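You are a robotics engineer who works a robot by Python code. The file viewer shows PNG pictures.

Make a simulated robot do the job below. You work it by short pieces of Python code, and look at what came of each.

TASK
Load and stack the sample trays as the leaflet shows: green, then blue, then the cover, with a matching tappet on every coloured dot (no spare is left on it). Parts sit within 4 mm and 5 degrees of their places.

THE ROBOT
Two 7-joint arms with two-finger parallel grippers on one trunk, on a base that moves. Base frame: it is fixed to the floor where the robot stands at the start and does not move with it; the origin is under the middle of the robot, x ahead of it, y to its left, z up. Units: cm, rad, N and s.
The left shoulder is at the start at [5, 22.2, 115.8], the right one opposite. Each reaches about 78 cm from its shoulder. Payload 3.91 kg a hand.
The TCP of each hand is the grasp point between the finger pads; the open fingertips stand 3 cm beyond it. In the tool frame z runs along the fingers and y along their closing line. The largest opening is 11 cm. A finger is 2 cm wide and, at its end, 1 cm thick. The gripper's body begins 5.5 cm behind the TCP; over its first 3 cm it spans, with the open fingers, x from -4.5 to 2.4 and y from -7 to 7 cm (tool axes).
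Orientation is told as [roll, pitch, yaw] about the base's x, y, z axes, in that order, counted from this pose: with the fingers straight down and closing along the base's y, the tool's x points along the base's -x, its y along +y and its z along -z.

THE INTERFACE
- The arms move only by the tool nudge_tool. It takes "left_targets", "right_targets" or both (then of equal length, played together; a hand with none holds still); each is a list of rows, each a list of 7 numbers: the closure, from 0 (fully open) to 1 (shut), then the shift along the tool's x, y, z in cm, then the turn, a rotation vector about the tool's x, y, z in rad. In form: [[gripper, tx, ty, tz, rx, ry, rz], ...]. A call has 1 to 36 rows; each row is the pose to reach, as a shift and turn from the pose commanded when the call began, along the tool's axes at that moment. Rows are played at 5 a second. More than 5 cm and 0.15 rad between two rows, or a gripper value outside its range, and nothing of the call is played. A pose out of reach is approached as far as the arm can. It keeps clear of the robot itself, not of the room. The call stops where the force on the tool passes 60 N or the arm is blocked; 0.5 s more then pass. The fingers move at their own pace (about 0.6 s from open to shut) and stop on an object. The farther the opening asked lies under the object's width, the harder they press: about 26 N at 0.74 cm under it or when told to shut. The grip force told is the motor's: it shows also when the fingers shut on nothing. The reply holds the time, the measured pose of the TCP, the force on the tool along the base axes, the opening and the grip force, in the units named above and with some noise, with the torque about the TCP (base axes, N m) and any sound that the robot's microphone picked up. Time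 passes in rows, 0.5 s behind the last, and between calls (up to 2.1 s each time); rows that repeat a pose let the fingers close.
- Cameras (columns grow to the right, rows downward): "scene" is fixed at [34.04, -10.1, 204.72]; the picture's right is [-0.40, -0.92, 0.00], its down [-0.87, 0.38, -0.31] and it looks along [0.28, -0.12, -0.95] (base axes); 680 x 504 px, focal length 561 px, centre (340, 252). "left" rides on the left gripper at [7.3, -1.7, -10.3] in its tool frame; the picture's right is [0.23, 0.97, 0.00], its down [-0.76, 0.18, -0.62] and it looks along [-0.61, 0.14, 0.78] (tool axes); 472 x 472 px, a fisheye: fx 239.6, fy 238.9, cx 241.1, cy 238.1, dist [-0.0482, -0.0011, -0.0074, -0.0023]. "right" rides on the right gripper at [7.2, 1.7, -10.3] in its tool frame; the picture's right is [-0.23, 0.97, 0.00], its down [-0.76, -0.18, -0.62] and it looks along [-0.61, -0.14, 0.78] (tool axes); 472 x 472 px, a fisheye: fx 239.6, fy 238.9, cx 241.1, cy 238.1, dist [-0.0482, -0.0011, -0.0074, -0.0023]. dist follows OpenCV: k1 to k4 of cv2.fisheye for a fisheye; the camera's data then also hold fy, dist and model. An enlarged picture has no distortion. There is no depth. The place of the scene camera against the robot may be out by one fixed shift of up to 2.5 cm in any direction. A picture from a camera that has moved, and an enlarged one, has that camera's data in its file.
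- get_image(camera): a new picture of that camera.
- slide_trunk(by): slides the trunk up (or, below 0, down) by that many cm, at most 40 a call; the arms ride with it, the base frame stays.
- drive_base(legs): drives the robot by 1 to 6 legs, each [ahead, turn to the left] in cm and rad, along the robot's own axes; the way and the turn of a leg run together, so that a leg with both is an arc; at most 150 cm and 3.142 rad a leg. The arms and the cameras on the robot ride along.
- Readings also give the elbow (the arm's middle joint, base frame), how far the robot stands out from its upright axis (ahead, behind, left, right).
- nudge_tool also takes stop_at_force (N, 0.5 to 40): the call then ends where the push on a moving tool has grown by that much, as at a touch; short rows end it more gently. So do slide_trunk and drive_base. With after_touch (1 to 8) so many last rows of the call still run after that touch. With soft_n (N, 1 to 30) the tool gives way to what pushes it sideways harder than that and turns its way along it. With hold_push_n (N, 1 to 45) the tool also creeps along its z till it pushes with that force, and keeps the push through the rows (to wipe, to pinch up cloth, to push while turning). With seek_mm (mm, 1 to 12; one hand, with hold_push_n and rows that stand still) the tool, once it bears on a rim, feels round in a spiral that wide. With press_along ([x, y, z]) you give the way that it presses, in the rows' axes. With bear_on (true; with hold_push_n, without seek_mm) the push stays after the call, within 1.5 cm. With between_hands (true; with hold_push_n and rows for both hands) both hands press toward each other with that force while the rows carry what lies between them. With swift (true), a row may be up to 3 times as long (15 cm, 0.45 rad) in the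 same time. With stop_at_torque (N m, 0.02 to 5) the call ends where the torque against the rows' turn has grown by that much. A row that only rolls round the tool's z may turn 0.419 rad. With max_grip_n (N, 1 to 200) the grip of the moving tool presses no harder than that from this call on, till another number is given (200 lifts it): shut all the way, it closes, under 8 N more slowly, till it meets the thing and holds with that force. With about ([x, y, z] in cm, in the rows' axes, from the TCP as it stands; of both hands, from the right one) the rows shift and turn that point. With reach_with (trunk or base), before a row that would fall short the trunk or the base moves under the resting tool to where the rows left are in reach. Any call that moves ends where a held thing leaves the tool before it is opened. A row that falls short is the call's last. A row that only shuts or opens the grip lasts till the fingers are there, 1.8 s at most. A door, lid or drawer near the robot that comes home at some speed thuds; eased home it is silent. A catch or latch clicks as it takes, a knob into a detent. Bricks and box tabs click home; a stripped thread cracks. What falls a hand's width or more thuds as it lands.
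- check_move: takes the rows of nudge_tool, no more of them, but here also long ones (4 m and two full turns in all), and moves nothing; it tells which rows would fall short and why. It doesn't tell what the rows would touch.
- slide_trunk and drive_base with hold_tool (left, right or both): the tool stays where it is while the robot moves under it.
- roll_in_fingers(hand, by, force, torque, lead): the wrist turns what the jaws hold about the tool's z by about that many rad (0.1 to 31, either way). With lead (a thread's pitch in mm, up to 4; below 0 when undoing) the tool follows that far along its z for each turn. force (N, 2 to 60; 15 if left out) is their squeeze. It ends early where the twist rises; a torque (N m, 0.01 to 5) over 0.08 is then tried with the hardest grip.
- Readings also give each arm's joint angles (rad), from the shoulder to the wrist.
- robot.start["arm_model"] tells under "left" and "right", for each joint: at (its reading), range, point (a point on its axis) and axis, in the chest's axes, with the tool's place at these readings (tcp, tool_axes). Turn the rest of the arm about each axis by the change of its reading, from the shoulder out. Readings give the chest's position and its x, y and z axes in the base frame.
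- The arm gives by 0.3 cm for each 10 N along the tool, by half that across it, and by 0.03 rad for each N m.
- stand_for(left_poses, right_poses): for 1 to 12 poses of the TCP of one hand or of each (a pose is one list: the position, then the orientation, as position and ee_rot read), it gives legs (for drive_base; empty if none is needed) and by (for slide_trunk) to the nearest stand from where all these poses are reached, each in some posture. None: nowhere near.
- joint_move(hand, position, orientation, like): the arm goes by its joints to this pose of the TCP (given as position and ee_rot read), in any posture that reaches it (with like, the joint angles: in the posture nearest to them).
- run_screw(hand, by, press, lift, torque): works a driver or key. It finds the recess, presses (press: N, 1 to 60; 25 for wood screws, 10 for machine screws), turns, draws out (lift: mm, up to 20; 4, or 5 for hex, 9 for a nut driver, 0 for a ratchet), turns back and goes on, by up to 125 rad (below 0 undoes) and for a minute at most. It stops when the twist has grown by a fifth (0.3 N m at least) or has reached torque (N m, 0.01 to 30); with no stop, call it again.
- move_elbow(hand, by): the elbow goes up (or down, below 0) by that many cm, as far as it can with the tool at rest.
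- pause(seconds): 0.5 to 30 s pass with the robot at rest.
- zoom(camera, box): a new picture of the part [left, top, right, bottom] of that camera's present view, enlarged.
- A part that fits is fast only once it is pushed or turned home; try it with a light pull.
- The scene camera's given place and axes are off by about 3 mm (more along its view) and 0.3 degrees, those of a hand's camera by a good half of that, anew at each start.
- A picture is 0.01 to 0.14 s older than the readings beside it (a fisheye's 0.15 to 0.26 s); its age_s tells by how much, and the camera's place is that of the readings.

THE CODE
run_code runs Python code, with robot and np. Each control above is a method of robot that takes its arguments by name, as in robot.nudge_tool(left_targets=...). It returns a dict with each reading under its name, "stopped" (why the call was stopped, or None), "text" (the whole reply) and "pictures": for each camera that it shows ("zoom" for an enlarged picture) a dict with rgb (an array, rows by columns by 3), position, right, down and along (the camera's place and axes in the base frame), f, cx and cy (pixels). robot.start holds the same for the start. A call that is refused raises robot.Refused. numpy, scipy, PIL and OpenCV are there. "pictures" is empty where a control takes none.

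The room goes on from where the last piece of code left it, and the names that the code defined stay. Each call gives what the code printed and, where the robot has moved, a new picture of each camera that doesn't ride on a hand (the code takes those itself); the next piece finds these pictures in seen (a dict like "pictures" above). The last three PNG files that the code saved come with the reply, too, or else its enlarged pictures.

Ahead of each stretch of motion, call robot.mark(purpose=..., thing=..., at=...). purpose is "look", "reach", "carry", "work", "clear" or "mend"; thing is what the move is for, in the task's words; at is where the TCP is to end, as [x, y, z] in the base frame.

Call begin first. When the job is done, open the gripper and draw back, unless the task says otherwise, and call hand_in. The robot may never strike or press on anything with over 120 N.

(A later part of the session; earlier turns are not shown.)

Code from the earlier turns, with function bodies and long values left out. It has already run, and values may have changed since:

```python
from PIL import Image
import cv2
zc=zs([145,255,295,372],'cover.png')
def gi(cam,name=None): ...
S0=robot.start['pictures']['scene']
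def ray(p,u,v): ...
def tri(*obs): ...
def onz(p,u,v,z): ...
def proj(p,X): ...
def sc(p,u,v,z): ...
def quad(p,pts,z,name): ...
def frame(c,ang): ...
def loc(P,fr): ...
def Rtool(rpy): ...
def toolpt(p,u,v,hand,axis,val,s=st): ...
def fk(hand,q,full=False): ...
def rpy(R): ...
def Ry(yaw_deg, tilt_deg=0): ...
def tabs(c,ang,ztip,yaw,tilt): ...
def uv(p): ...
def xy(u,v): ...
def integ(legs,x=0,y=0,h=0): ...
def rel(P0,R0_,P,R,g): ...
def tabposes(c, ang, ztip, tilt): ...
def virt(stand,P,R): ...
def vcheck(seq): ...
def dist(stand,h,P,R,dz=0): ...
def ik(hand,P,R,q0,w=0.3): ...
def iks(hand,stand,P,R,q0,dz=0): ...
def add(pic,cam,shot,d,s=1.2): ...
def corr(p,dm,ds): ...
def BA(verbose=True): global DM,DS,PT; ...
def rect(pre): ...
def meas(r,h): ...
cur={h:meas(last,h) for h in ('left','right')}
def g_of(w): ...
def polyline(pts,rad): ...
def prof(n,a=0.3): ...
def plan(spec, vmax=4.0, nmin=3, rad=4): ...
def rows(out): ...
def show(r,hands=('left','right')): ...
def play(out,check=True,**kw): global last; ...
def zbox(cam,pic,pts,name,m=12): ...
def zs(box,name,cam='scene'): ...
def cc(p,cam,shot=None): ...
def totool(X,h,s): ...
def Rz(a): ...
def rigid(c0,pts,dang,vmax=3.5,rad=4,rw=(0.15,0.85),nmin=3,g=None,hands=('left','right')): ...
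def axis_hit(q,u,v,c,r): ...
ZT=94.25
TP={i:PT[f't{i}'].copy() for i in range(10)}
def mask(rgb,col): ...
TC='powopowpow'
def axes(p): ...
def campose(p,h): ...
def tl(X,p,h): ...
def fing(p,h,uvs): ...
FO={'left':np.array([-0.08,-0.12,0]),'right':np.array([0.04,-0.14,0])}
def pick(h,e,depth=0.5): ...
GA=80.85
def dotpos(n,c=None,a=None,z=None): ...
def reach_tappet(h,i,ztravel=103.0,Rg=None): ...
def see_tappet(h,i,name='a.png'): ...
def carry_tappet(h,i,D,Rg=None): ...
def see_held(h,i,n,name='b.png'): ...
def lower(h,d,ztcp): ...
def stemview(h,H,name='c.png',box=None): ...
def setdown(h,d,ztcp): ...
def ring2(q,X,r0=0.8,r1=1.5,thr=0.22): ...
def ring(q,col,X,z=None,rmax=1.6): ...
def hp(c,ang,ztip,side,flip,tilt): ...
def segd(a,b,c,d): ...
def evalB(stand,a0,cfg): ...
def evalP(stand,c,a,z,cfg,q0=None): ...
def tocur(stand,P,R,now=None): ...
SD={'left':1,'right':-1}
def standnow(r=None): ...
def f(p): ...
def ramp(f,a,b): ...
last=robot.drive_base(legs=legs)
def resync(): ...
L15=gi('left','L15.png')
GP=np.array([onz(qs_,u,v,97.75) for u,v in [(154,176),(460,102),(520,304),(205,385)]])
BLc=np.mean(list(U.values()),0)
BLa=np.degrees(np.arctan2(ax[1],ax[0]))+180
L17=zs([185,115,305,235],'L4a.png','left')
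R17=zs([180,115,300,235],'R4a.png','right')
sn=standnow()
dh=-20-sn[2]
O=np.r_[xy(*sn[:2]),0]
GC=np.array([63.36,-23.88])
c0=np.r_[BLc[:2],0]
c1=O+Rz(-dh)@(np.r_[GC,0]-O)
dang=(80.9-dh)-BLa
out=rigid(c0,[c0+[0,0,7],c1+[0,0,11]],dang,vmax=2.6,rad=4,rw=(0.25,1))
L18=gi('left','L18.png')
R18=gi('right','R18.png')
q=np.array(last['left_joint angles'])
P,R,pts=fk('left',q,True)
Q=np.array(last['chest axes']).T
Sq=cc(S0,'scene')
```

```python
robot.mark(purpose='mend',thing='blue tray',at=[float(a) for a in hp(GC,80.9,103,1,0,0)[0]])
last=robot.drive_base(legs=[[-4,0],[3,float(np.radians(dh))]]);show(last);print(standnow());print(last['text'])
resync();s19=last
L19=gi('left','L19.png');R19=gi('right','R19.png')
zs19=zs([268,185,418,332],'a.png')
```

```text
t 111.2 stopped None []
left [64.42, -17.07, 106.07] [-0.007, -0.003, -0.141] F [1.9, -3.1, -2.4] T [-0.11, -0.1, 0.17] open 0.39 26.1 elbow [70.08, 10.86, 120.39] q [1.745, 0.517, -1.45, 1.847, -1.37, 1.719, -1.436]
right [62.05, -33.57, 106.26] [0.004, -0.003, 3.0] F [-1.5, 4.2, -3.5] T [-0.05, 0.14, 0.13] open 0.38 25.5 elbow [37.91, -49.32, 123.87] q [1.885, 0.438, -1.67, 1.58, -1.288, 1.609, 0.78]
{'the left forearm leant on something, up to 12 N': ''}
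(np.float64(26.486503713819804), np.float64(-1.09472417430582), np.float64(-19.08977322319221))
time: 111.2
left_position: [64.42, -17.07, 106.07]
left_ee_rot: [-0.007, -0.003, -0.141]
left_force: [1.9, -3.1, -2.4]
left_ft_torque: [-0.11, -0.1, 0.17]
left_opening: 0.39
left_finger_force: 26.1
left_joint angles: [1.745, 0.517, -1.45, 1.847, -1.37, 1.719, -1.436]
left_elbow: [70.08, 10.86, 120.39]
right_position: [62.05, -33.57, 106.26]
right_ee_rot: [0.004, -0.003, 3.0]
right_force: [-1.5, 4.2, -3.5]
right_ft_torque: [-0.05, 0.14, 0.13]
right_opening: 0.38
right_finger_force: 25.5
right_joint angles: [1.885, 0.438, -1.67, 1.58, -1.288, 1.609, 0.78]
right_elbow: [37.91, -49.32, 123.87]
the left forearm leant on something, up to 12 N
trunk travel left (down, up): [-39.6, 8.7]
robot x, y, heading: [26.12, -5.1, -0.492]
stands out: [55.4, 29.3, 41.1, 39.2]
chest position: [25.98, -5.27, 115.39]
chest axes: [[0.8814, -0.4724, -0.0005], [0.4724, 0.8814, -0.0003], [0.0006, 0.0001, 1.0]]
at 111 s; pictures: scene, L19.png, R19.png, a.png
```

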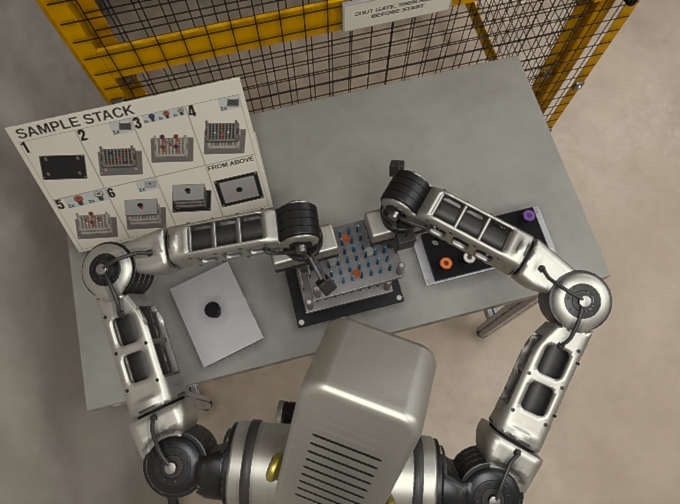

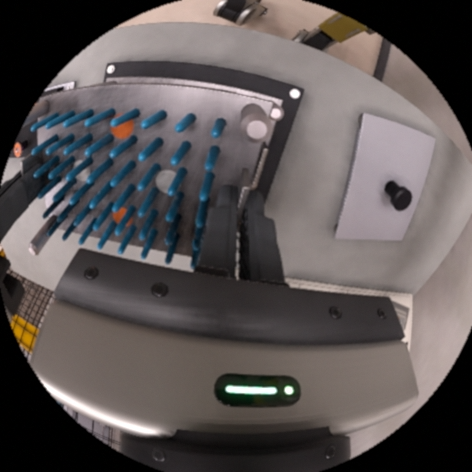

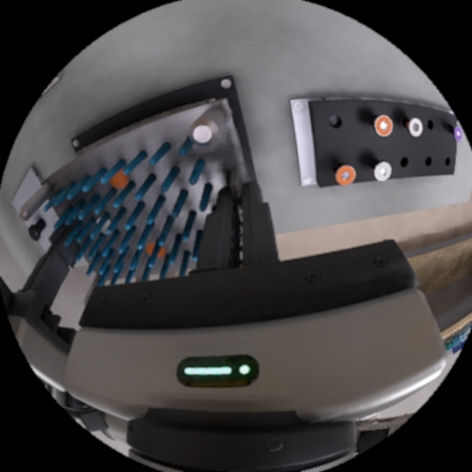

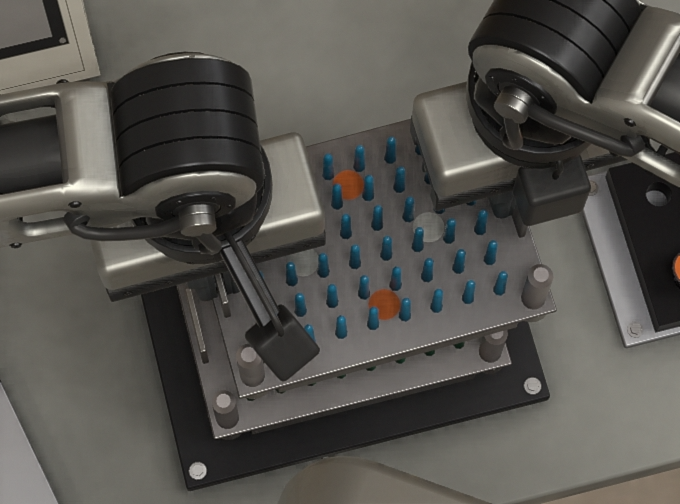

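```python
L19a=zs([225,85,305,160],'L19a.png','left')
R19a=zs([170,75,250,160],'R19a.png','right')
qs_=cc(zs19,'scene')
print(tri((qs_,248,354),(cc(L19,'left'),257,129)),tri((cc(L19,'left'),34,250),(cc(R19,'right'),202,133)))
for z in (106.2,106.4): print(z,onz(qs_,248,354,z)-GP[3],onz(qs_,541,274,z)-GP[2],onz(cc(L19,'left'),257,129,z)-GP[3],onz(cc(R19,'right'),202,133,z)-GP[1])
print('green',onz(qs_,224,401,97.75)-GP[3],onz(cc(L19,'left'),277,114,97.75)-GP[3])
```

```text
(array([ 59.02, -16.92, 106.26]), [0.06, 0.06]) (array([ 67.66, -33.98, 106.5 ]), [0.01, 0.01])
106.2 [-0.15 -1.78  8.45] [ 0.11 -1.9   8.45] [-0.04 -1.74  8.45] [ 0.13 -1.32  8.45]
106.4 [-0.2  -1.76  8.65] [ 0.06 -1.86  8.65] [-0.08 -1.75  8.65] [ 0.16 -1.36  8.65]
green [-0.   -0.04  0.  ] [0.26 0.26 0.  ]
at 111 s; pictures: L19a.png, R19a.png
```

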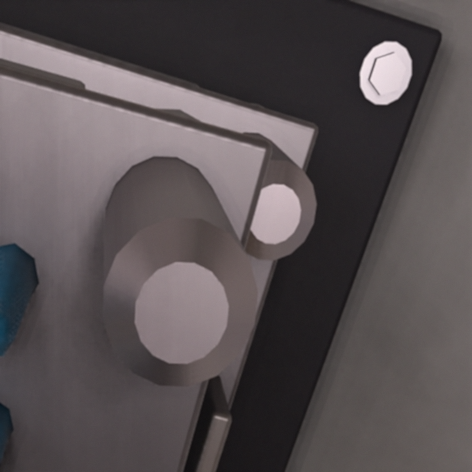

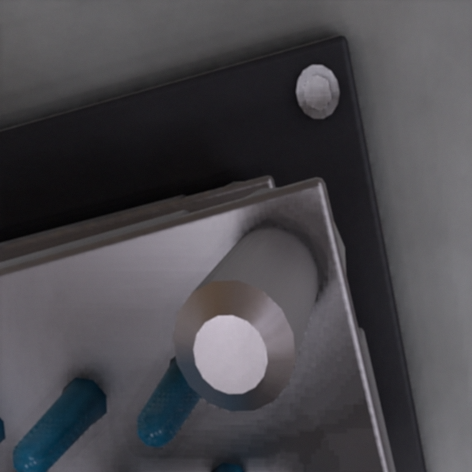

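```python
qa,qb=cc(L19a,'left'),cc(R19a,'right')
print('L bolt',onz(qa,385,73,PT['bNL'][2])-PT['bNL'],'green',onz(qa,276,214,97.75)-GP[3],'blue',onz(qa,181,313,106.3)-GP[3])
print('R bolt',onz(qb,317,92,PT['bFR'][2])-PT['bFR'],'blue',onz(qb,230,355,106.4)-GP[1])
c0=np.r_[GP.mean(0)[:2]+[-0.06,-1.72],0];c1=np.r_[GP.mean(0)[:2],0]
robot.mark(purpose='carry',thing='blue tray',at=[float(a) for a in hp(GC,80.9,99.4,1,0,0)[0]])
play(rigid(c0,[c1+[0,0,-0.8],c1+[0,0,-2.3]],-0.9,vmax=1.2,rad=1,rw=(0,0.7)))
L20=zs([225,85,305,160],'L19a.png','left')
R20=zs([170,75,250,160],'R19a.png','right')
zs20=zs([275,215,415,332],'a.png')
```

```text
L bolt [0.09 0.11 0.  ] green [0.22 0.18 0.  ] blue [-0.04 -1.74  8.55]
R bolt [0.22 0.33 0.  ] blue [ 0.11 -1.36  8.65]
t 112.5 stopped None []
left [64.49, -15.24, 103.73] [-0.008, -0.004, -0.151] F [1.8, 0.1, -2.3] T [-0.01, 0.01, 0.15] open 0.39 25.9 elbow [70.41, 12.6, 118.91] q [1.7, 0.585, -1.47, 1.925, -1.414, 1.686, -1.445]
right [62.14, -32.01, 104.07] [0.004, -0.002, 2.99] F [-1.7, 0.3, -4.4] T [-0.14, 0.0, 0.08] open 0.38 25.7 elbow [39.11, -49.08, 122.83] q [1.852, 0.412, -1.688, 1.618, -1.318, 1.562, 0.848]
{"left joints allow a turn about the tool's z of": [1.571, -4.538], "right joints allow a turn about the tool's z of": [2.618, -3.84]}
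at 112 s; pictures: scene, L19a.png, R19a.png, a.png
```

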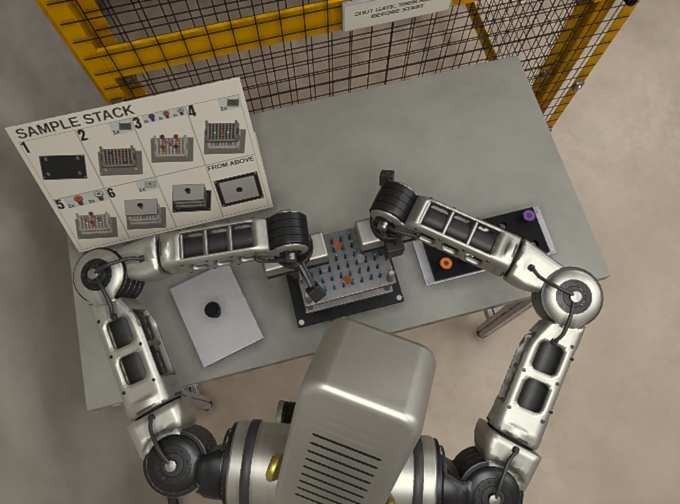

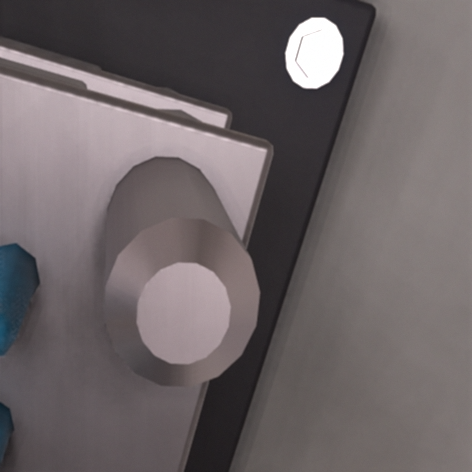

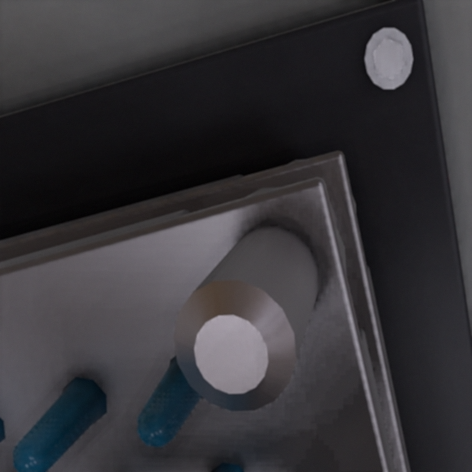

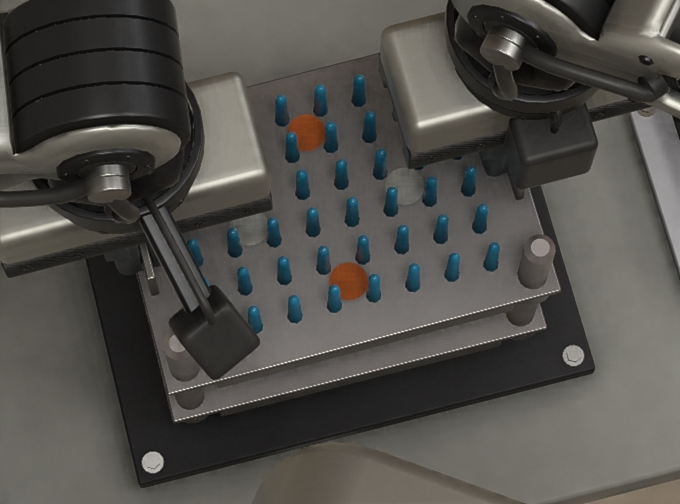

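```python
for q,a,b,z in ((cc(L20,'left'),(270,146),(229,113),99.75),(cc(R20,'right'),(322,180),(342,153),99.95),(cc(zs20,'scene'),(560,289),(546,326),99.95),(cc(zs20,'scene'),(168,393),(174,421),99.75)):
    print(onz(q,*a,z)-onz(q,*b,93.6))
print(onz(cc(zs20,'scene'),540,247,104.1)-GP[2])
```

```text
[-0.12 -0.04  6.15]
[0.09 0.05 6.35]
[ 0.07 -0.07  6.35]
[-0.07 -0.04  6.15]
[ 0.05 -0.05  6.35]
at 112 s; pictures: none, as the robot has not moved
```

```python
robot.mark(purpose='carry',thing='blue tray',at=[float(a) for a in cur['left'][0]-[0,0,1.3]])
ex={'left':np.array([0.06,0.03,0]),'right':np.array([-0.04,0.03,-0.17])}
out={h:[(cur[h][0]+ex[h]+np.array([0,0,-dz]),cur[h][1],1.0) for dz in (0.3,0.65,0.95,1.2,1.4,1.6,1.8,2.0,2.2)] for h in SD}
r=play(out,stop_at_force=6)
L21=zs([225,85,305,160],'L19a.png','left')
R21=zs([170,75,250,160],'R19a.png','right')
zs21=zs([275,215,415,332],'a.png');print(campose(L21,'left')[0],campose(R21,'right')[0],campose(L17,'left')[0],campose(R17,'right')[0])
```

```text
t 114.7 stopped stopped in row 8 (right hand): the force on the tool changed by as much as was asked; the commanded pose now lies on the row's line, as far along as the tool got []
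left [64.65, -15.39, 102.23] [-0.005, -0.005, -0.159] F [0.1, -0.3, -0.1] T [0.08, -0.13, 0.02] open 0.39 25.8 elbow [70.3, 13.0, 117.99] q [1.672, 0.588, -1.489, 1.932, -1.449, 1.665, -1.454]
right [62.21, -31.99, 102.28] [0.001, -0.001, 2.987] F [0.2, 0.5, -2.5] T [-0.03, -0.06, -0.05] open 0.38 25.9 elbow [38.84, -49.23, 121.95] q [1.822, 0.415, -1.702, 1.63, -1.344, 1.531, 0.859]
{"left joints allow a turn about the tool's z of": [1.571, -4.538], "right joints allow a turn about the tool's z of": [2.618, -3.84], 'stopped in row 8 (right hand)': "the force on the tool changed by as much as was asked; the commanded pose now lies on the row's line, as far along as the tool got"}
[ 64.6  -15.42 102.19] [ 62.08 -31.98 102.32] [63.44 22.76 95.16] [79.85 19.47 95.26]
at 115 s; pictures: scene, L19a.png, R19a.png, a.png
```

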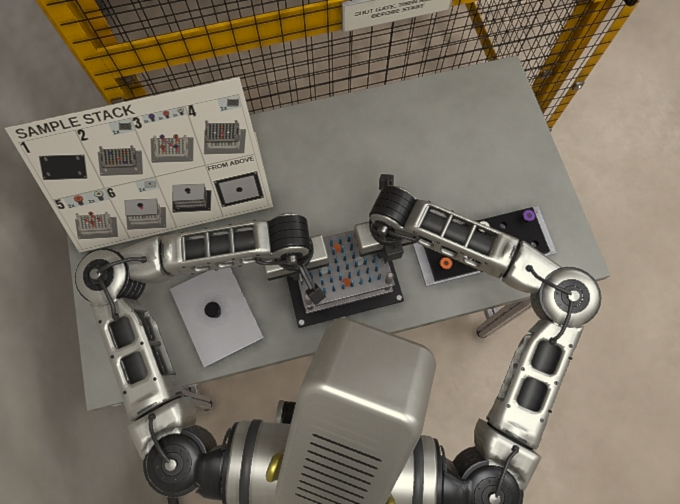

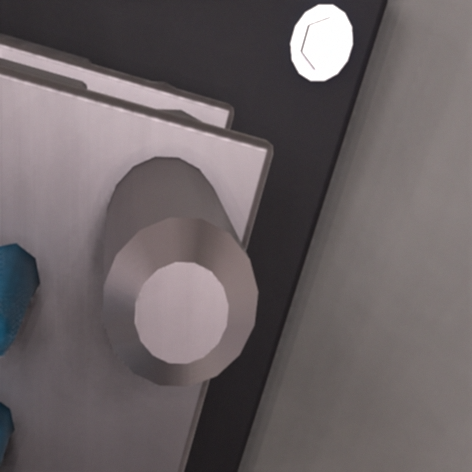

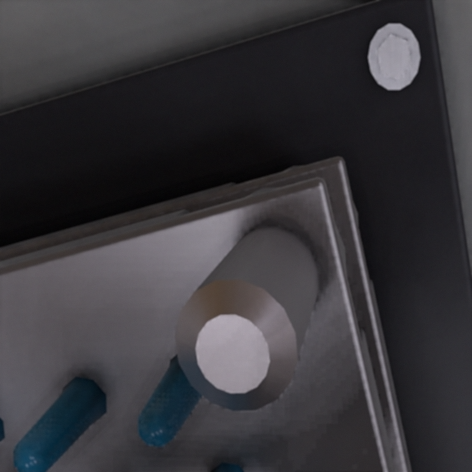

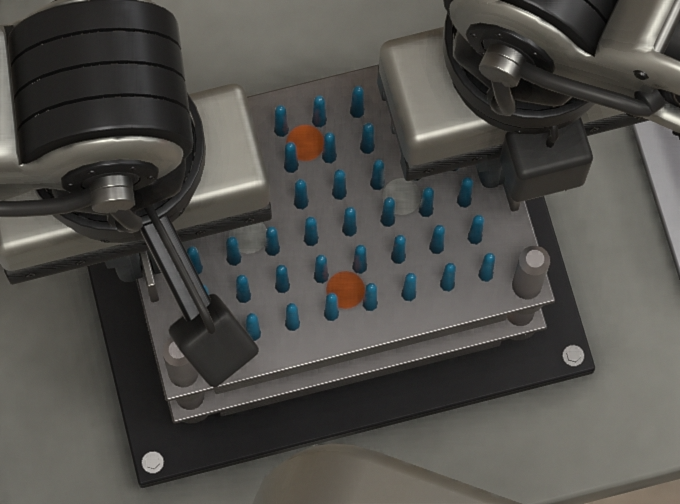

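```python
L21c=zs([325,100,450,255],'a.png','left')
zc2=zs([160,250,280,375],'b.png')
print(tri((cc(zc,'scene'),306,234),(cc(L19,'left'),402,198)))
print(onz(cc(zs21,'scene'),535,258,102.35)-GP[2],onz(cc(zs21,'scene'),554,300,98.2)-onz(cc(zs21,'scene'),546,326,93.6),onz(cc(zs21,'scene'),167,398,98.2)-onz(cc(zs21,'scene'),174,421,93.6))
```

```text
(array([66.15,  2.81, 94.34]), [0.03, 0.03])
[0.07 0.01 4.6 ] [0.07 0.04 4.6 ] [0.09 0.03 4.6 ]
at 115 s; pictures: a.png, b.png
```

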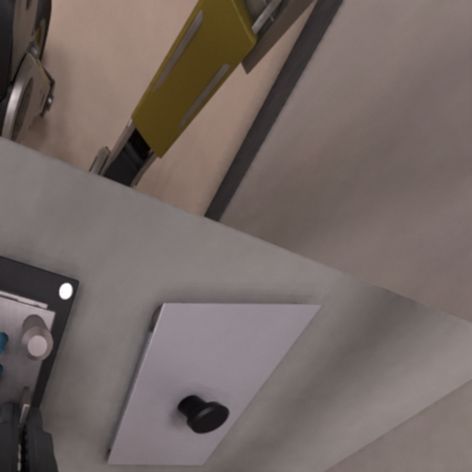

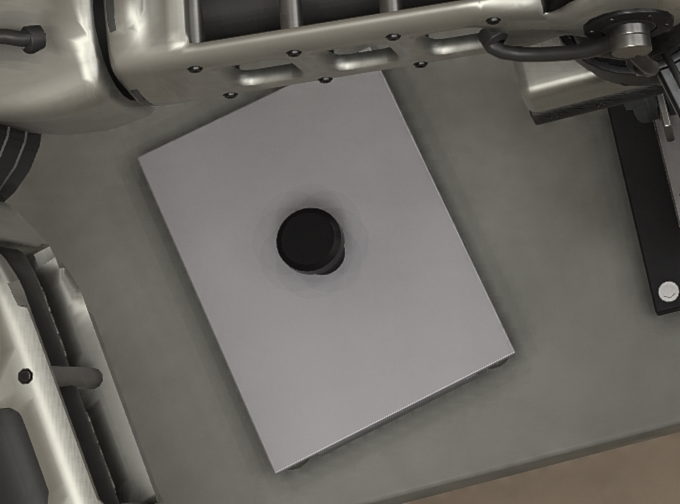

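```python
KN=np.array([66.15,2.8,94.34]);sn=standnow()
for nm,P,R in (('wait',np.r_[KN[:2],104],Ry(-9.1)),('pick',np.r_[KN[:2],95.5],Ry(-9.1)),('place',np.r_[GC,107.5],Ry(68))):
    q,e,m,el=iks('left',sn,P,R,last['left_joint angles']);Q=np.array(last['chest axes']).T
    print(nm,q,round(m,2),'elbow uv',uv(Q@el+last['chest position']))
Rr=Ry(170.9);t=TP[5]
robot.mark(purpose='clear',thing='blue tray',at=[float(a) for a in cur['right'][0]+[0,0,5.5]])
o0={h:[(cur[h][0]+[0,0,-0.08],cur[h][1],1.0),(cur[h][0]+[0,0,-0.08],cur[h][1],g_of(1.3)),(cur[h][0],cur[h][1],g_of(1.3))] for h in SD}
play(o0,check=False)
PL,PR=cur['left'][0],cur['right'][0]
out=plan({'left':dict(pts=[[PL[0],PL[1],108],np.r_[KN[:2],104.5]],R=Ry(-9.1),g=g_of(5),gw=(0.3,0.9),rad=2.5),
          'right':dict(pts=[[PR[0],PR[1],108],[t[0],t[1],108],[t[0],t[1],ZT+4.5]],R=Rr,g=g_of(3.5),gw=(0.3,0.7),rad=[2.5,5])},vmax=3.4)
for a,b in zip(out['left'],out['right']): print(a[0],round(a[2],2),b[0],round(b[2],2))
print(robot.check_move(**rows(out))['text'])
zs22=zs([275,215,415,332],'a.png')
```

```text
wait [ 1.92  1.25 -1.66  2.29 -1.33  1.68 -1.76] 0.22 elbow uv [57.5 40.9]
pick [ 1.55  1.28 -1.6   2.32 -1.61  1.54 -1.76] 0.19 elbow uv [57.57 41.13]
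place [ 2.02  0.27 -1.78  1.6  -1.14  1.49 -0.19] 0.52 elbow uv [65.47 15.25]
t 115.7 stopped None []
left [64.64, -15.4, 102.2] [-0.005, -0.005, -0.159] F [0.2, -1.5, 0.2] T [-0.02, 0.01, -0.03] open 1.26 0.0 elbow [70.3, 13.0, 117.99] q [1.67, 0.588, -1.489, 1.932, -1.45, 1.665, -1.454]
right [62.21, -31.99, 102.28] [0.001, -0.001, 2.987] F [0.2, -0.1, -0.1] T [0.01, 0.01, 0.03] open 1.25 0.1 elbow [38.84, -49.23, 121.95] q [1.822, 0.415, -1.702, 1.63, -1.344, 1.531, 0.859]
{"left joints allow a turn about the tool's z of": [1.571, -4.538], "right joints allow a turn about the tool's z of": [2.618, -3.84]}
[ 64.65 -15.39 103.08] 0.88 [ 62.21 -31.99 103.23] 0.88
[ 64.65 -15.39 104.94] 0.88 [ 62.21 -31.99 105.27] 0.88
[ 64.72 -14.45 107.45] 0.88 [ 61.6  -33.23 107.83] 0.88
[ 64.97 -11.51 107.25] 0.86 [ 60.15 -36.18 108.  ] 0.86
[ 65.21  -8.56 106.69] 0.78 [ 58.69 -39.14 108.  ] 0.78
[ 65.45  -5.62 106.12] 0.69 [ 57.28 -42.02 107.41] 0.71
[ 65.7   -2.67 105.55] 0.61 [ 56.42 -43.76 104.87] 0.68
[ 65.93   0.13 105.01] 0.55 [ 56.32 -43.97 101.74] 0.68
[ 66.08   1.96 104.66] 0.55 [ 56.32 -43.97  99.7 ] 0.68
[ 66.15   2.8  104.5 ] 0.55 [ 56.32 -43.97  98.75] 0.68
every row is in reach
at 116 s; pictures: scene, a.png
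```

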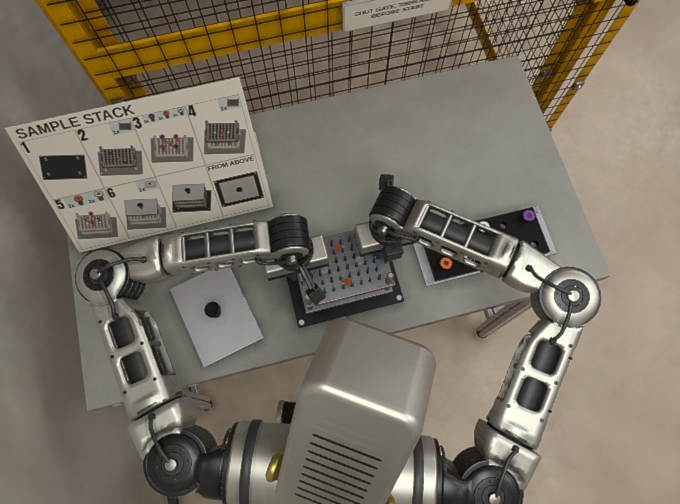

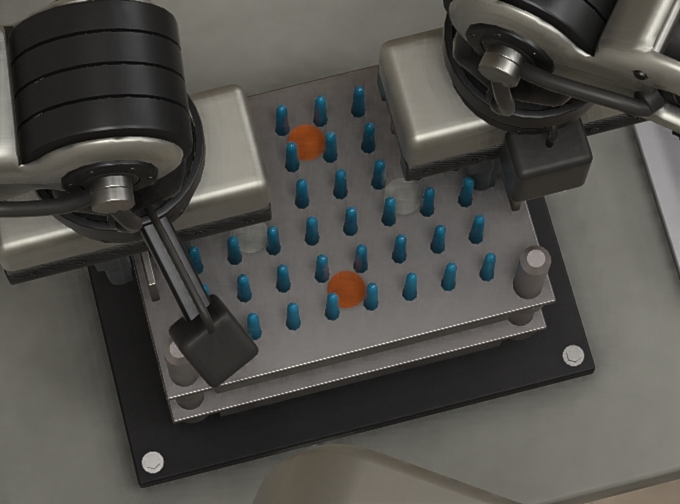

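```python
robot.mark(purpose='reach',thing='orange tappet',at=[float(t[0]),float(t[1]),ZT+2.5])
play(out,check=False);print(uv(last['left_elbow']))
zs23=zs([275,215,415,332],'a.png')
L23=gi('left','L23.png')
p=zs([185,140,300,235],'b.png','right');c,r_,e=ring(cc(p,'right'),'o',TP[5],z=ZT,rmax=1.7);print(c,c-TP[5],r_,e,tl(c,p,'right')-FO['right'])
```

```text
t 118.2 stopped None []
left [66.02, 2.97, 104.47] [-0.005, 0.005, -0.158] F [-0.3, 1.0, -0.8] T [-0.01, 0.02, -0.04] open 4.96 0.2 elbow [63.72, 31.31, 117.25] q [1.688, 1.253, -1.375, 2.283, -1.335, 1.772, -1.747]
right [56.04, -44.05, 98.75] [0.001, -0.004, 2.986] F [0.1, -0.1, 0.4] T [-0.02, -0.02, 0.0] open 3.5 0.1 elbow [29.35, -55.23, 119.03] q [1.765, 0.799, -1.744, 1.775, -1.445, 1.515, 0.625]
{"left joints allow a turn about the tool's z of": [1.222, -4.712], "right joints allow a turn about the tool's z of": [2.443, -3.491]}
[57.97 40.99]
[ 56.4  -43.7   94.25] [ 0.09  0.27 -0.01] 1.079 0.005 [ 0.25 -0.29  4.55]
at 118 s; pictures: scene, a.png, L23.png, b.png
```

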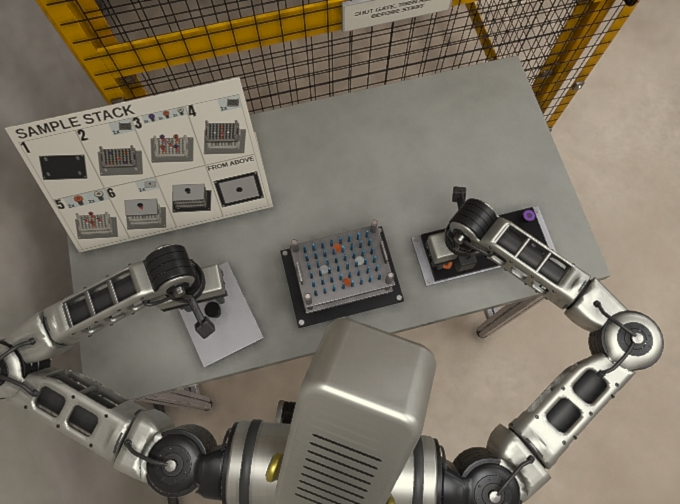

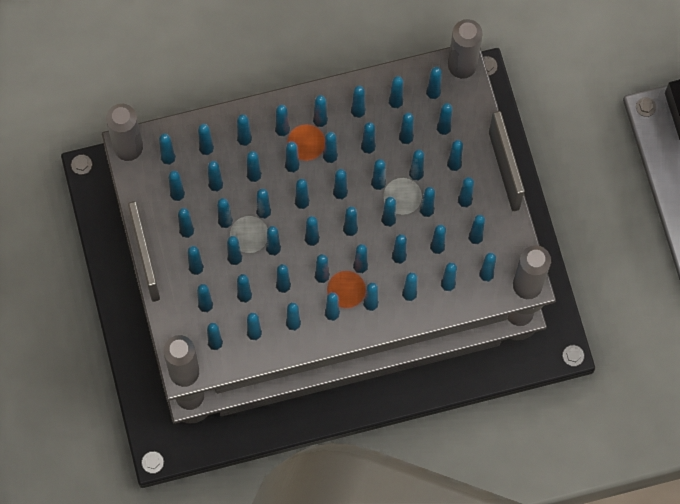

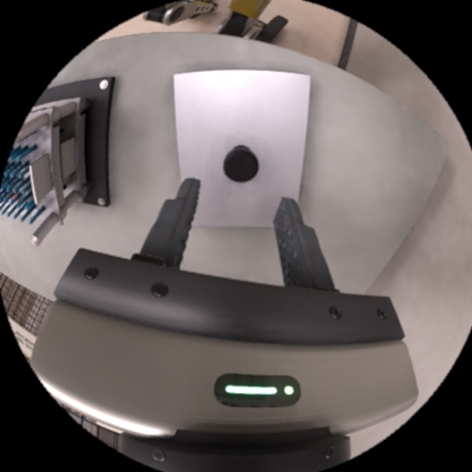

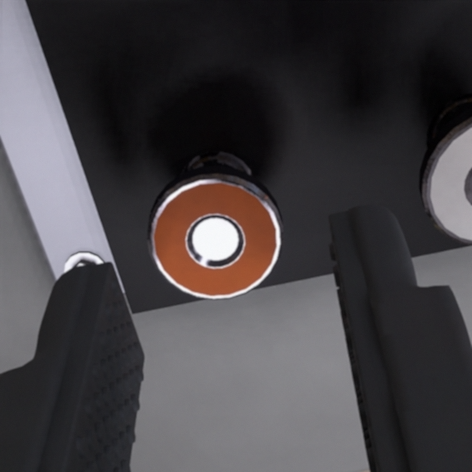

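```python
print(fing(p,'right',[(111,263),(330,215)]))
pw=zs([190,80,400,230],None,'right');q=cc(pw,'right');C={}
for i in (1,2,5,6):
    C[i],r_,e=ring2(q,np.r_[TP[i][:2]+[0.09,0.27],ZT]);print(i,C[i]-TP[i],r_,e)
print(np.linalg.norm(C[2]-C[5]),np.linalg.norm(TP[2]-TP[5]),np.linalg.norm(C[1]-C[6]),np.linalg.norm(TP[1]-TP[6]))
qs_=cc(zs23,'scene');ZP=98.2
BP=np.array([onz(qs_,u,v,102.35) for u,v in [(122,114),(467,31),(535,258),(178,348)]]);print(BP-GP,BP.mean(0))
GC=BP.mean(0)[:2];dots={'oF':(0,3.6),'oN':(0,-3.6),'wL':(3.6,0),'wR':(-3.6,0)}
for n,(u,v) in dict(oF=(306,142),oN=(346,289),wL=(249,234),wR=(402,196)).items(): print(n,onz(qs_,u,v,ZP)-dotpos(n))
L23a=zs([15,70,125,250],'a.png','left')
```

```text
(array([[ 1.03, -1.99,  3.  ],
       [ 1.04,  1.67,  3.  ]]), array([ 1.04, -0.16,  3.  ]))
1 [ 0.07  0.31 -0.02] 1.11 0.002
2 [ 0.05  0.3  -0.01] 1.184 0.005
5 [ 0.11  0.28 -0.01] 1.034 0.008
6 [ 0.08  0.29 -0.02] 1.11 0.002
11.433860837740564 11.474653011591961 5.590538180535278 5.602588815934923
[[ 0.06 -0.02  4.6 ]
 [ 0.06  0.01  4.6 ]
 [ 0.07  0.01  4.6 ]
 [ 0.14  0.02  4.6 ]] [ 63.42 -23.89 102.35]
oF [-0.08  0.03  0.  ]
oN [-0.08  0.01  0.  ]
wL [-0.1   0.02  0.  ]
wR [-0.07  0.03  0.  ]
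at 118 s; pictures: a.png
```

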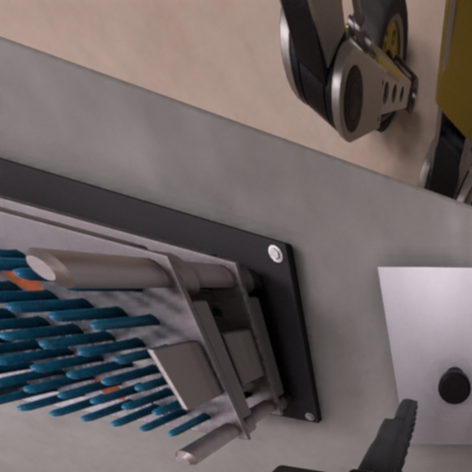

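```python
def carry_tappet(h,i,D,Rg=None):
    P=cur[h][0];zt_=D[2]+12.4
    robot.mark(purpose='carry',thing={'p':'purple','o':'orange','w':'white'}[TC[i]]+' tappet',at=[float(D[0]),float(D[1]),float(D[2]+6.25)])
    out=plan({h:dict(pts=[[P[0],P[1],zt_],[D[0],D[1],zt_],[D[0],D[1],D[2]+9.7]],R=Rg,rad=[6.5,2.5],rw=(0.2,0.9))},vmax=3.8)
    for Pp,_,_ in out[h]:
        l=loc(Pp,frame(GC,GA))
        if abs(l[0])<11 and np.linalg.norm(Pp[:2]-D[:2])>1.5: assert Pp[2]-6.3>ZP+4.7,(Pp,l)
    return play(out)
GC=np.array([63.38,-23.88])
pick('right',np.array([0.25,-0.27,4.55]))
assert 2.2<last['right_opening']<2.55
carry_tappet('right',5,dotpos('oF')+[0.1,0.1,0],Rr)
H,c=see_held('right',5,'oF');stemview('right',H)
```

```text
t 119.8 stopped None []
right [56.4, -43.75, 96.87] [0.001, -0.004, 2.984] F [0.6, 0.1, -0.4] T [-0.01, -0.01, 0.01] open 2.4 21.2 elbow [30.21, -55.12, 118.6] q [1.723, 0.784, -1.759, 1.765, -1.478, 1.477, 0.632]
{'left_mean force': [0.0, 0.0, -0.06], 'right_mean force': [0.31, -0.38, -0.01], "right joints allow a turn about the tool's z of": [2.269, -3.491]}
t 122.9 stopped None []
right [67.08, -24.49, 107.82] [0.005, 0.0, 2.984] F [0.4, -0.6, -0.6] T [-0.02, 0.02, 0.01] open 2.4 21.1 elbow [44.29, -41.48, 124.87] q [1.895, 0.105, -1.644, 1.316, -1.253, 1.62, 0.873]
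{"right joints allow a turn about the tool's z of": [2.618, -3.84]}
head [ 66.91 -24.14 105.33] 0.943 0.119 [-0.33 -0.07  2.48]
dot [ 67.08 -24.21  98.2 ] [0.15 0.24 0.  ] 0.808 0.018
px per cm y [-89.81  34.34] x [-38.18 -87.55]
at 123 s; pictures: scene, b.png, c.png
```

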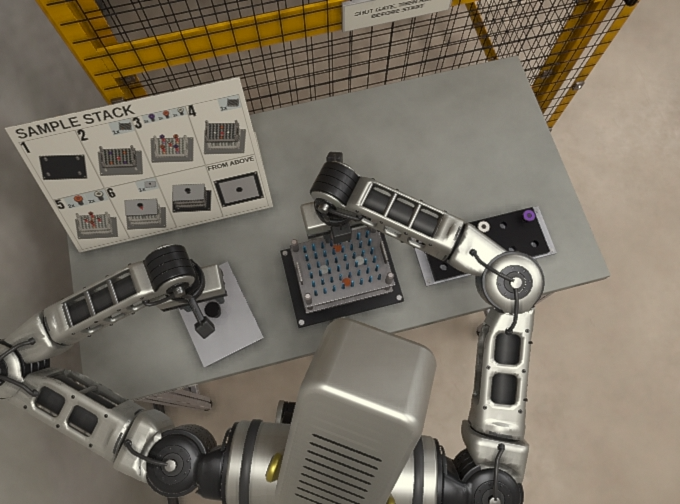

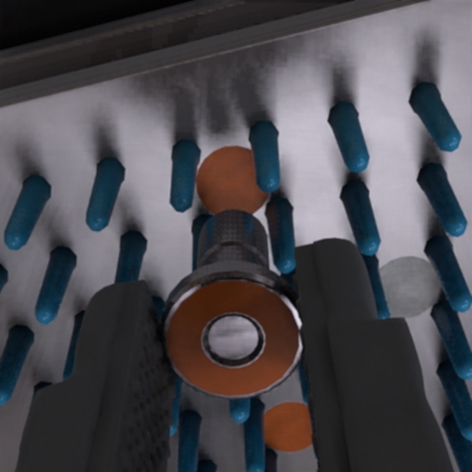

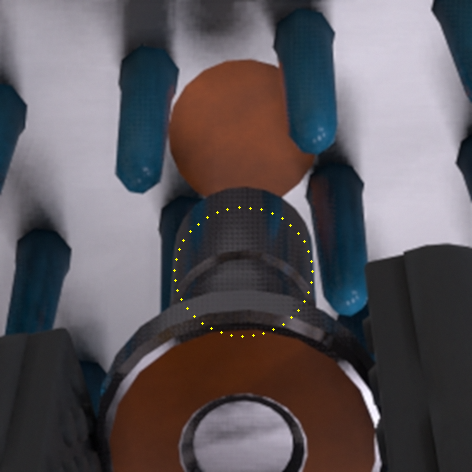

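```python
def mask(rgb,col):
    hsv=cv2.cvtColor(rgb,cv2.COLOR_RGB2HSV);H,S,V=[hsv[...,i].astype(int) for i in range(3)]
    if col=='p': m=(H>125)&(H<150)&(S>85)&(V>50)
    else: m=(H>3)&(H<20)&(S>120)&(V>35)
    return m.astype(np.uint8)
H,c=see_held('right',5,'oF',None)
assert np.linalg.norm((c-H)[:2])<0.3
setdown('right',(c-H)[:2],104.5)
for i in (1,2,6): TP[i]+=[0.12,0.2,0]
reach_tappet('right',1,107.6,Rr)
e=see_tappet('right',1,None);pick('right',e*[0.9,0.9,1])
assert 2.2<last['right_opening']<2.55
carry_tappet('right',1,dotpos('oN')+[0.1,0.1,0],Rr)
H,c=see_held('right',1,'oN');stemview('right',H)
```

```text
head [ 67.08 -24.17 105.33] 1.098 0.009 [-0.16 -0.07  2.48]
dot [ 67.06 -24.21  98.2 ] [0.13 0.24 0.  ] 0.834 0.013
t 125.2 stopped stopped in row 9 (right hand): the force on the tool changed by as much as was asked; the commanded pose now lies on the row's line, as far along as the tool got []
right [67.08, -24.42, 104.66] [0.005, -0.002, 2.984] F [-0.4, -1.2, -0.3] T [0.02, -0.05, -0.05] open 2.4 21.1 elbow [44.63, -42.25, 123.3] q [1.845, 0.115, -1.677, 1.358, -1.293, 1.562, 0.892]
{"right joints allow a turn about the tool's z of": [2.618, -3.84], 'stopped in row 9 (right hand)': "the force on the tool changed by as much as was asked; the commanded pose now lies on the row's line, as far along as the tool got"}
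down at [ 67.   -24.35 104.54]
t 128.7 stopped None []
right [61.03, -49.47, 98.68] [-0.001, 0.003, 2.979] F [0.8, 0.2, 1.2] T [0.01, -0.01, -0.01] open 3.5 0.0 elbow [32.55, -54.2, 119.08] q [1.738, 0.696, -1.758, 1.433, -1.433, 1.51, 0.389]
{"right joints allow a turn about the tool's z of": [2.618, -3.316]}
tappet 1 [ 61.21 -49.65  94.25] [ 0.02 -0.02 -0.02] r 1.061 0.005 err [0.28 0.21 4.29]
t 130.3 stopped None []
right [61.23, -49.65, 96.87] [-0.001, 0.003, 2.979] F [-0.1, -0.5, 0.3] T [-0.02, -0.03, -0.04] open 2.39 20.4 elbow [32.58, -53.8, 118.46] q [1.703, 0.688, -1.766, 1.414, -1.452, 1.477, 0.38]
{'left_mean force': [-0.02, 0.09, 0.11], 'right_mean force': [-0.09, 0.15, -0.37], "right joints allow a turn about the tool's z of": [2.618, -3.316]}
t 133.6 stopped None []
right [59.93, -23.21, 107.86] [-0.001, 0.003, 2.979] F [-0.1, 0.0, -0.6] T [0.01, 0.03, 0.0] open 2.39 20.8 elbow [41.37, -45.02, 126.13] q [1.939, 0.258, -1.623, 1.691, -1.213, 1.571, 1.093]
{"right joints allow a turn about the tool's z of": [2.618, -4.014]}
head [ 59.75 -23.07 105.28] 1.103 0.008 [-0.24 -0.05  2.48]
dot [ 59.88 -23.08  98.2 ] [0.05 0.23 0.  ] 0.842 0.01
px per cm y [-89.98  34.6 ] x [-38.56 -88.13]
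at 134 s; pictures: scene, a.png, b.png, c.png
```

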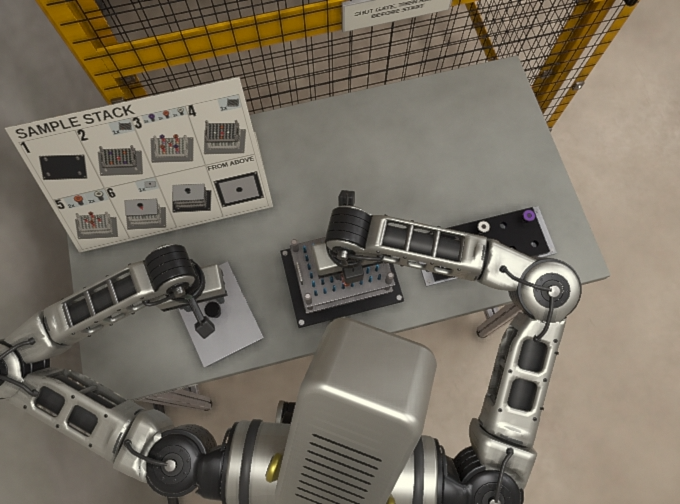

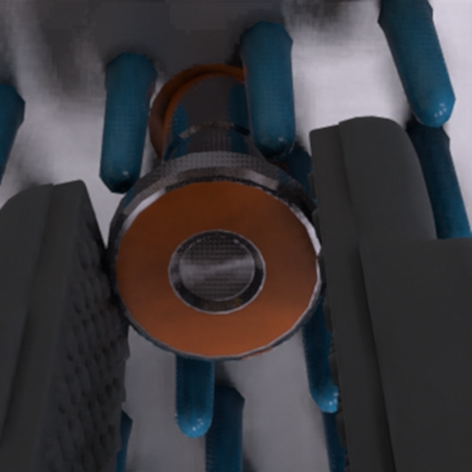

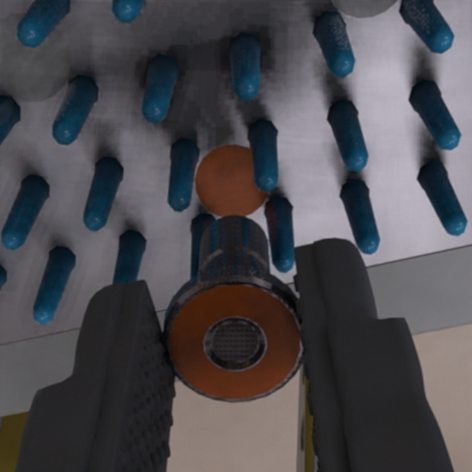

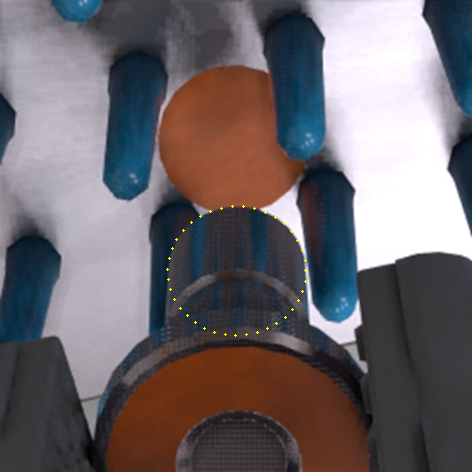

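```python
setdown('right',(c-H)[:2]+[0,0.03],104.5)
reach_tappet('right',6,107.6,Rr)
e=see_tappet('right',6,None);pick('right',e*[0.9,0.9,1])
assert 2.2<last['right_opening']<2.55
carry_tappet('right',6,dotpos('wL')+[0.15,0.1,0],Rr)
H,c=see_held('right',6,'wL');stemview('right',H)
print(dotpos('wL')+[0.1,0.235,0])
```

```text
t 135.9 stopped stopped in row 9 (right hand): the force on the tool changed by as much as was asked; the commanded pose now lies on the row's line, as far along as the tool got []
right [60.06, -23.27, 104.67] [-0.001, 0.003, 2.979] F [-1.2, 0.2, 1.0] T [-0.02, 0.02, 0.0] open 2.39 20.6 elbow [41.46, -45.35, 124.39] q [1.888, 0.258, -1.662, 1.717, -1.271, 1.518, 1.108]
{"right joints allow a turn about the tool's z of": [2.618, -4.014], 'stopped in row 9 (right hand)': "the force on the tool changed by as much as was asked; the commanded pose now lies on the row's line, as far along as the tool got"}
down at [ 60.08 -23.21 104.56]
t 139.4 stopped None []
right [55.7, -48.73, 98.74] [-0.003, -0.001, 2.99] F [0.9, 0.2, -0.1] T [-0.02, 0.03, 0.0] open 3.5 0.0 elbow [27.38, -55.9, 119.1] q [1.738, 0.871, -1.733, 1.688, -1.466, 1.524, 0.468]
{"right joints allow a turn about the tool's z of": [2.443, -3.491]}
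tappet 6 [ 55.56 -48.66  94.25] [-0.11  0.05 -0.02] r 1.109 0.001 err [-0.13 -0.04  4.53]
t 141.2 stopped None []
right [55.6, -48.67, 96.78] [-0.003, -0.001, 2.99] F [-0.9, -0.7, 0.4] T [0.03, 0.02, -0.01] open 2.35 21.2 elbow [27.55, -55.81, 117.94] q [1.7, 0.873, -1.745, 1.698, -1.496, 1.484, 0.476]
{'left_mean force': [0.48, 0.26, 0.41], 'right_mean force': [-0.23, -0.73, -0.08], "right joints allow a turn about the tool's z of": [2.443, -3.491]}
t 144.7 stopped None []
right [64.23, -20.23, 107.76] [0.002, -0.001, 2.979] F [0.3, 0.1, -0.6] T [0.03, 0.01, -0.01] open 2.35 20.5 elbow [44.29, -41.12, 125.56] q [1.916, 0.086, -1.623, 1.45, -1.225, 1.592, 1.03]
{"right joints allow a turn about the tool's z of": [2.443, -4.014]}
head [ 64.33 -20.11 105.23] 1.145 0.013 [-0.13 -0.04  2.48]
dot [ 64.35 -20.03  98.2 ] [0.4 0.3 0. ] 0.609 0.035
px per cm y [-90.25  34.95] x [-38.91 -88.72]
[ 64.05 -20.09  98.2 ]
at 145 s; pictures: scene, a.png, b.png, c.png
```

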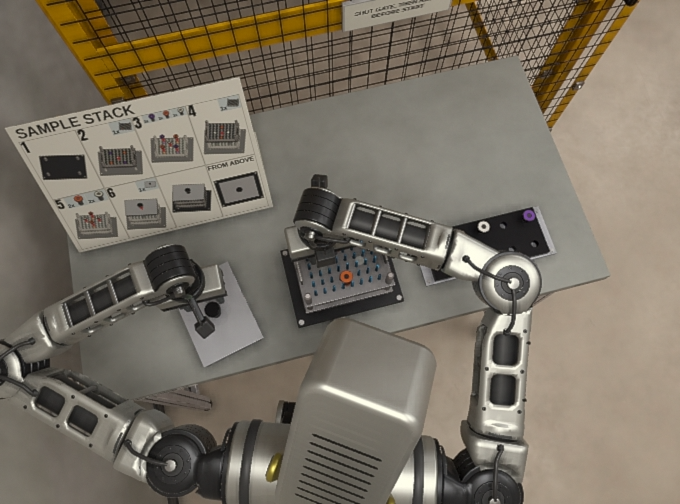

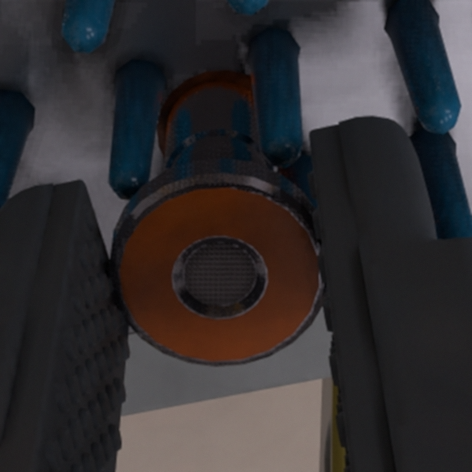

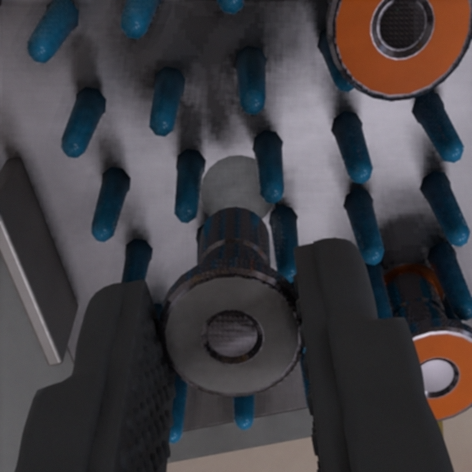

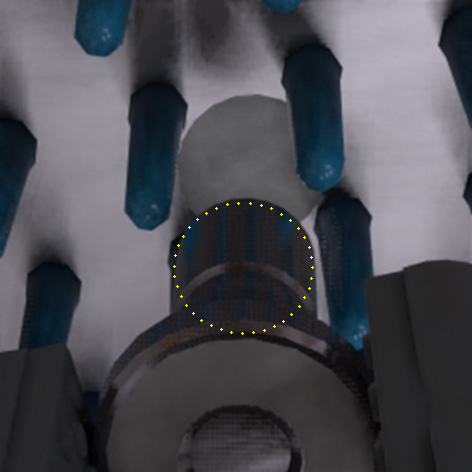

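```python
p=zs([195,125,290,240],None,'right');c2=onz(cc(p,'right'),237,191,ZP);print(c2)
cm=0.5*(c2+dotpos('wL')+[0.1,0.235,0]);assert np.linalg.norm(cm-c2)<0.15
setdown('right',(cm-H)[:2]+[-0.03,0.04],104.5)
reach_tappet('right',2,107.6,Rr)
e=see_tappet('right',2,None);pick('right',e*[0.9,0.9,1])
assert 2.2<last['right_opening']<2.55
carry_tappet('right',2,dotpos('wR')+[0.05,0.1,0],Rr)
H,c=see_held('right',2,'wR');stemview('right',H)
print(dotpos('wR')+[0.1,0.235,0])
```

```text
[ 64.11 -20.11  98.2 ]
t 147.1 stopped stopped in row 9 (right hand): the force on the tool changed by as much as was asked; the commanded pose now lies on the row's line, as far along as the tool got []
right [64.1, -20.15, 104.52] [0.0, -0.001, 2.979] F [0.6, 0.2, 0.4] T [-0.01, 0.0, 0.01] open 2.35 21.2 elbow [44.65, -41.54, 124.1] q [1.868, 0.094, -1.66, 1.499, -1.271, 1.532, 1.058]
{"right joints allow a turn about the tool's z of": [2.443, -4.014], 'stopped in row 9 (right hand)': "the force on the tool changed by as much as was asked; the commanded pose now lies on the row's line, as far along as the tool got"}
down at [ 64.05 -20.34 104.52]
t 151.2 stopped None []
right [60.3, -54.41, 98.69] [0.002, -0.001, 2.98] F [0.7, -0.6, 0.2] T [-0.02, 0.03, 0.0] open 3.48 0.2 elbow [31.56, -54.48, 118.68] q [1.712, 0.738, -1.735, 1.312, -1.452, 1.532, 0.236]
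{"right joints allow a turn about the tool's z of": [2.793, -3.142]}
tappet 2 [ 60.28 -54.38  94.25] [-0.11  0.16 -0.01] r 1.158 0.014 err [0.03 0.11 4.47]
t 153.2 stopped None []
right [60.2, -54.68, 96.91] [-0.001, -0.003, 2.987] F [-0.9, 0.3, 0.1] T [-0.02, 0.04, -0.02] open 2.37 25.4 elbow [31.48, -54.57, 117.7] q [1.676, 0.738, -1.742, 1.306, -1.468, 1.496, 0.22]
{'left_mean force': [-0.11, -0.1, -0.26], 'right_mean force': [0.05, 0.16, 0.57], "right joints allow a turn about the tool's z of": [2.793, -3.142]}
t 156.4 stopped None []
right [63.02, -27.33, 107.86] [-0.001, -0.003, 2.987] F [0.4, -0.8, -0.6] T [-0.02, 0.03, -0.01] open 2.37 25.6 elbow [40.67, -45.88, 125.38] q [1.909, 0.284, -1.639, 1.548, -1.244, 1.607, 0.922]
{"right joints allow a turn about the tool's z of": [2.618, -3.84]}
head [ 62.93 -27.09 105.24] 1.104 0.019 [-0.05 -0.04  2.48]
dot [ 62.65 -27.09  98.2 ] [-0.16  0.35  0.  ] 0.505 0.045
px per cm y [-90.73  34.58] x [-38.5 -89.4]
[ 62.91 -27.2   98.2 ]
at 156 s; pictures: scene, a.png, b.png, c.png
```

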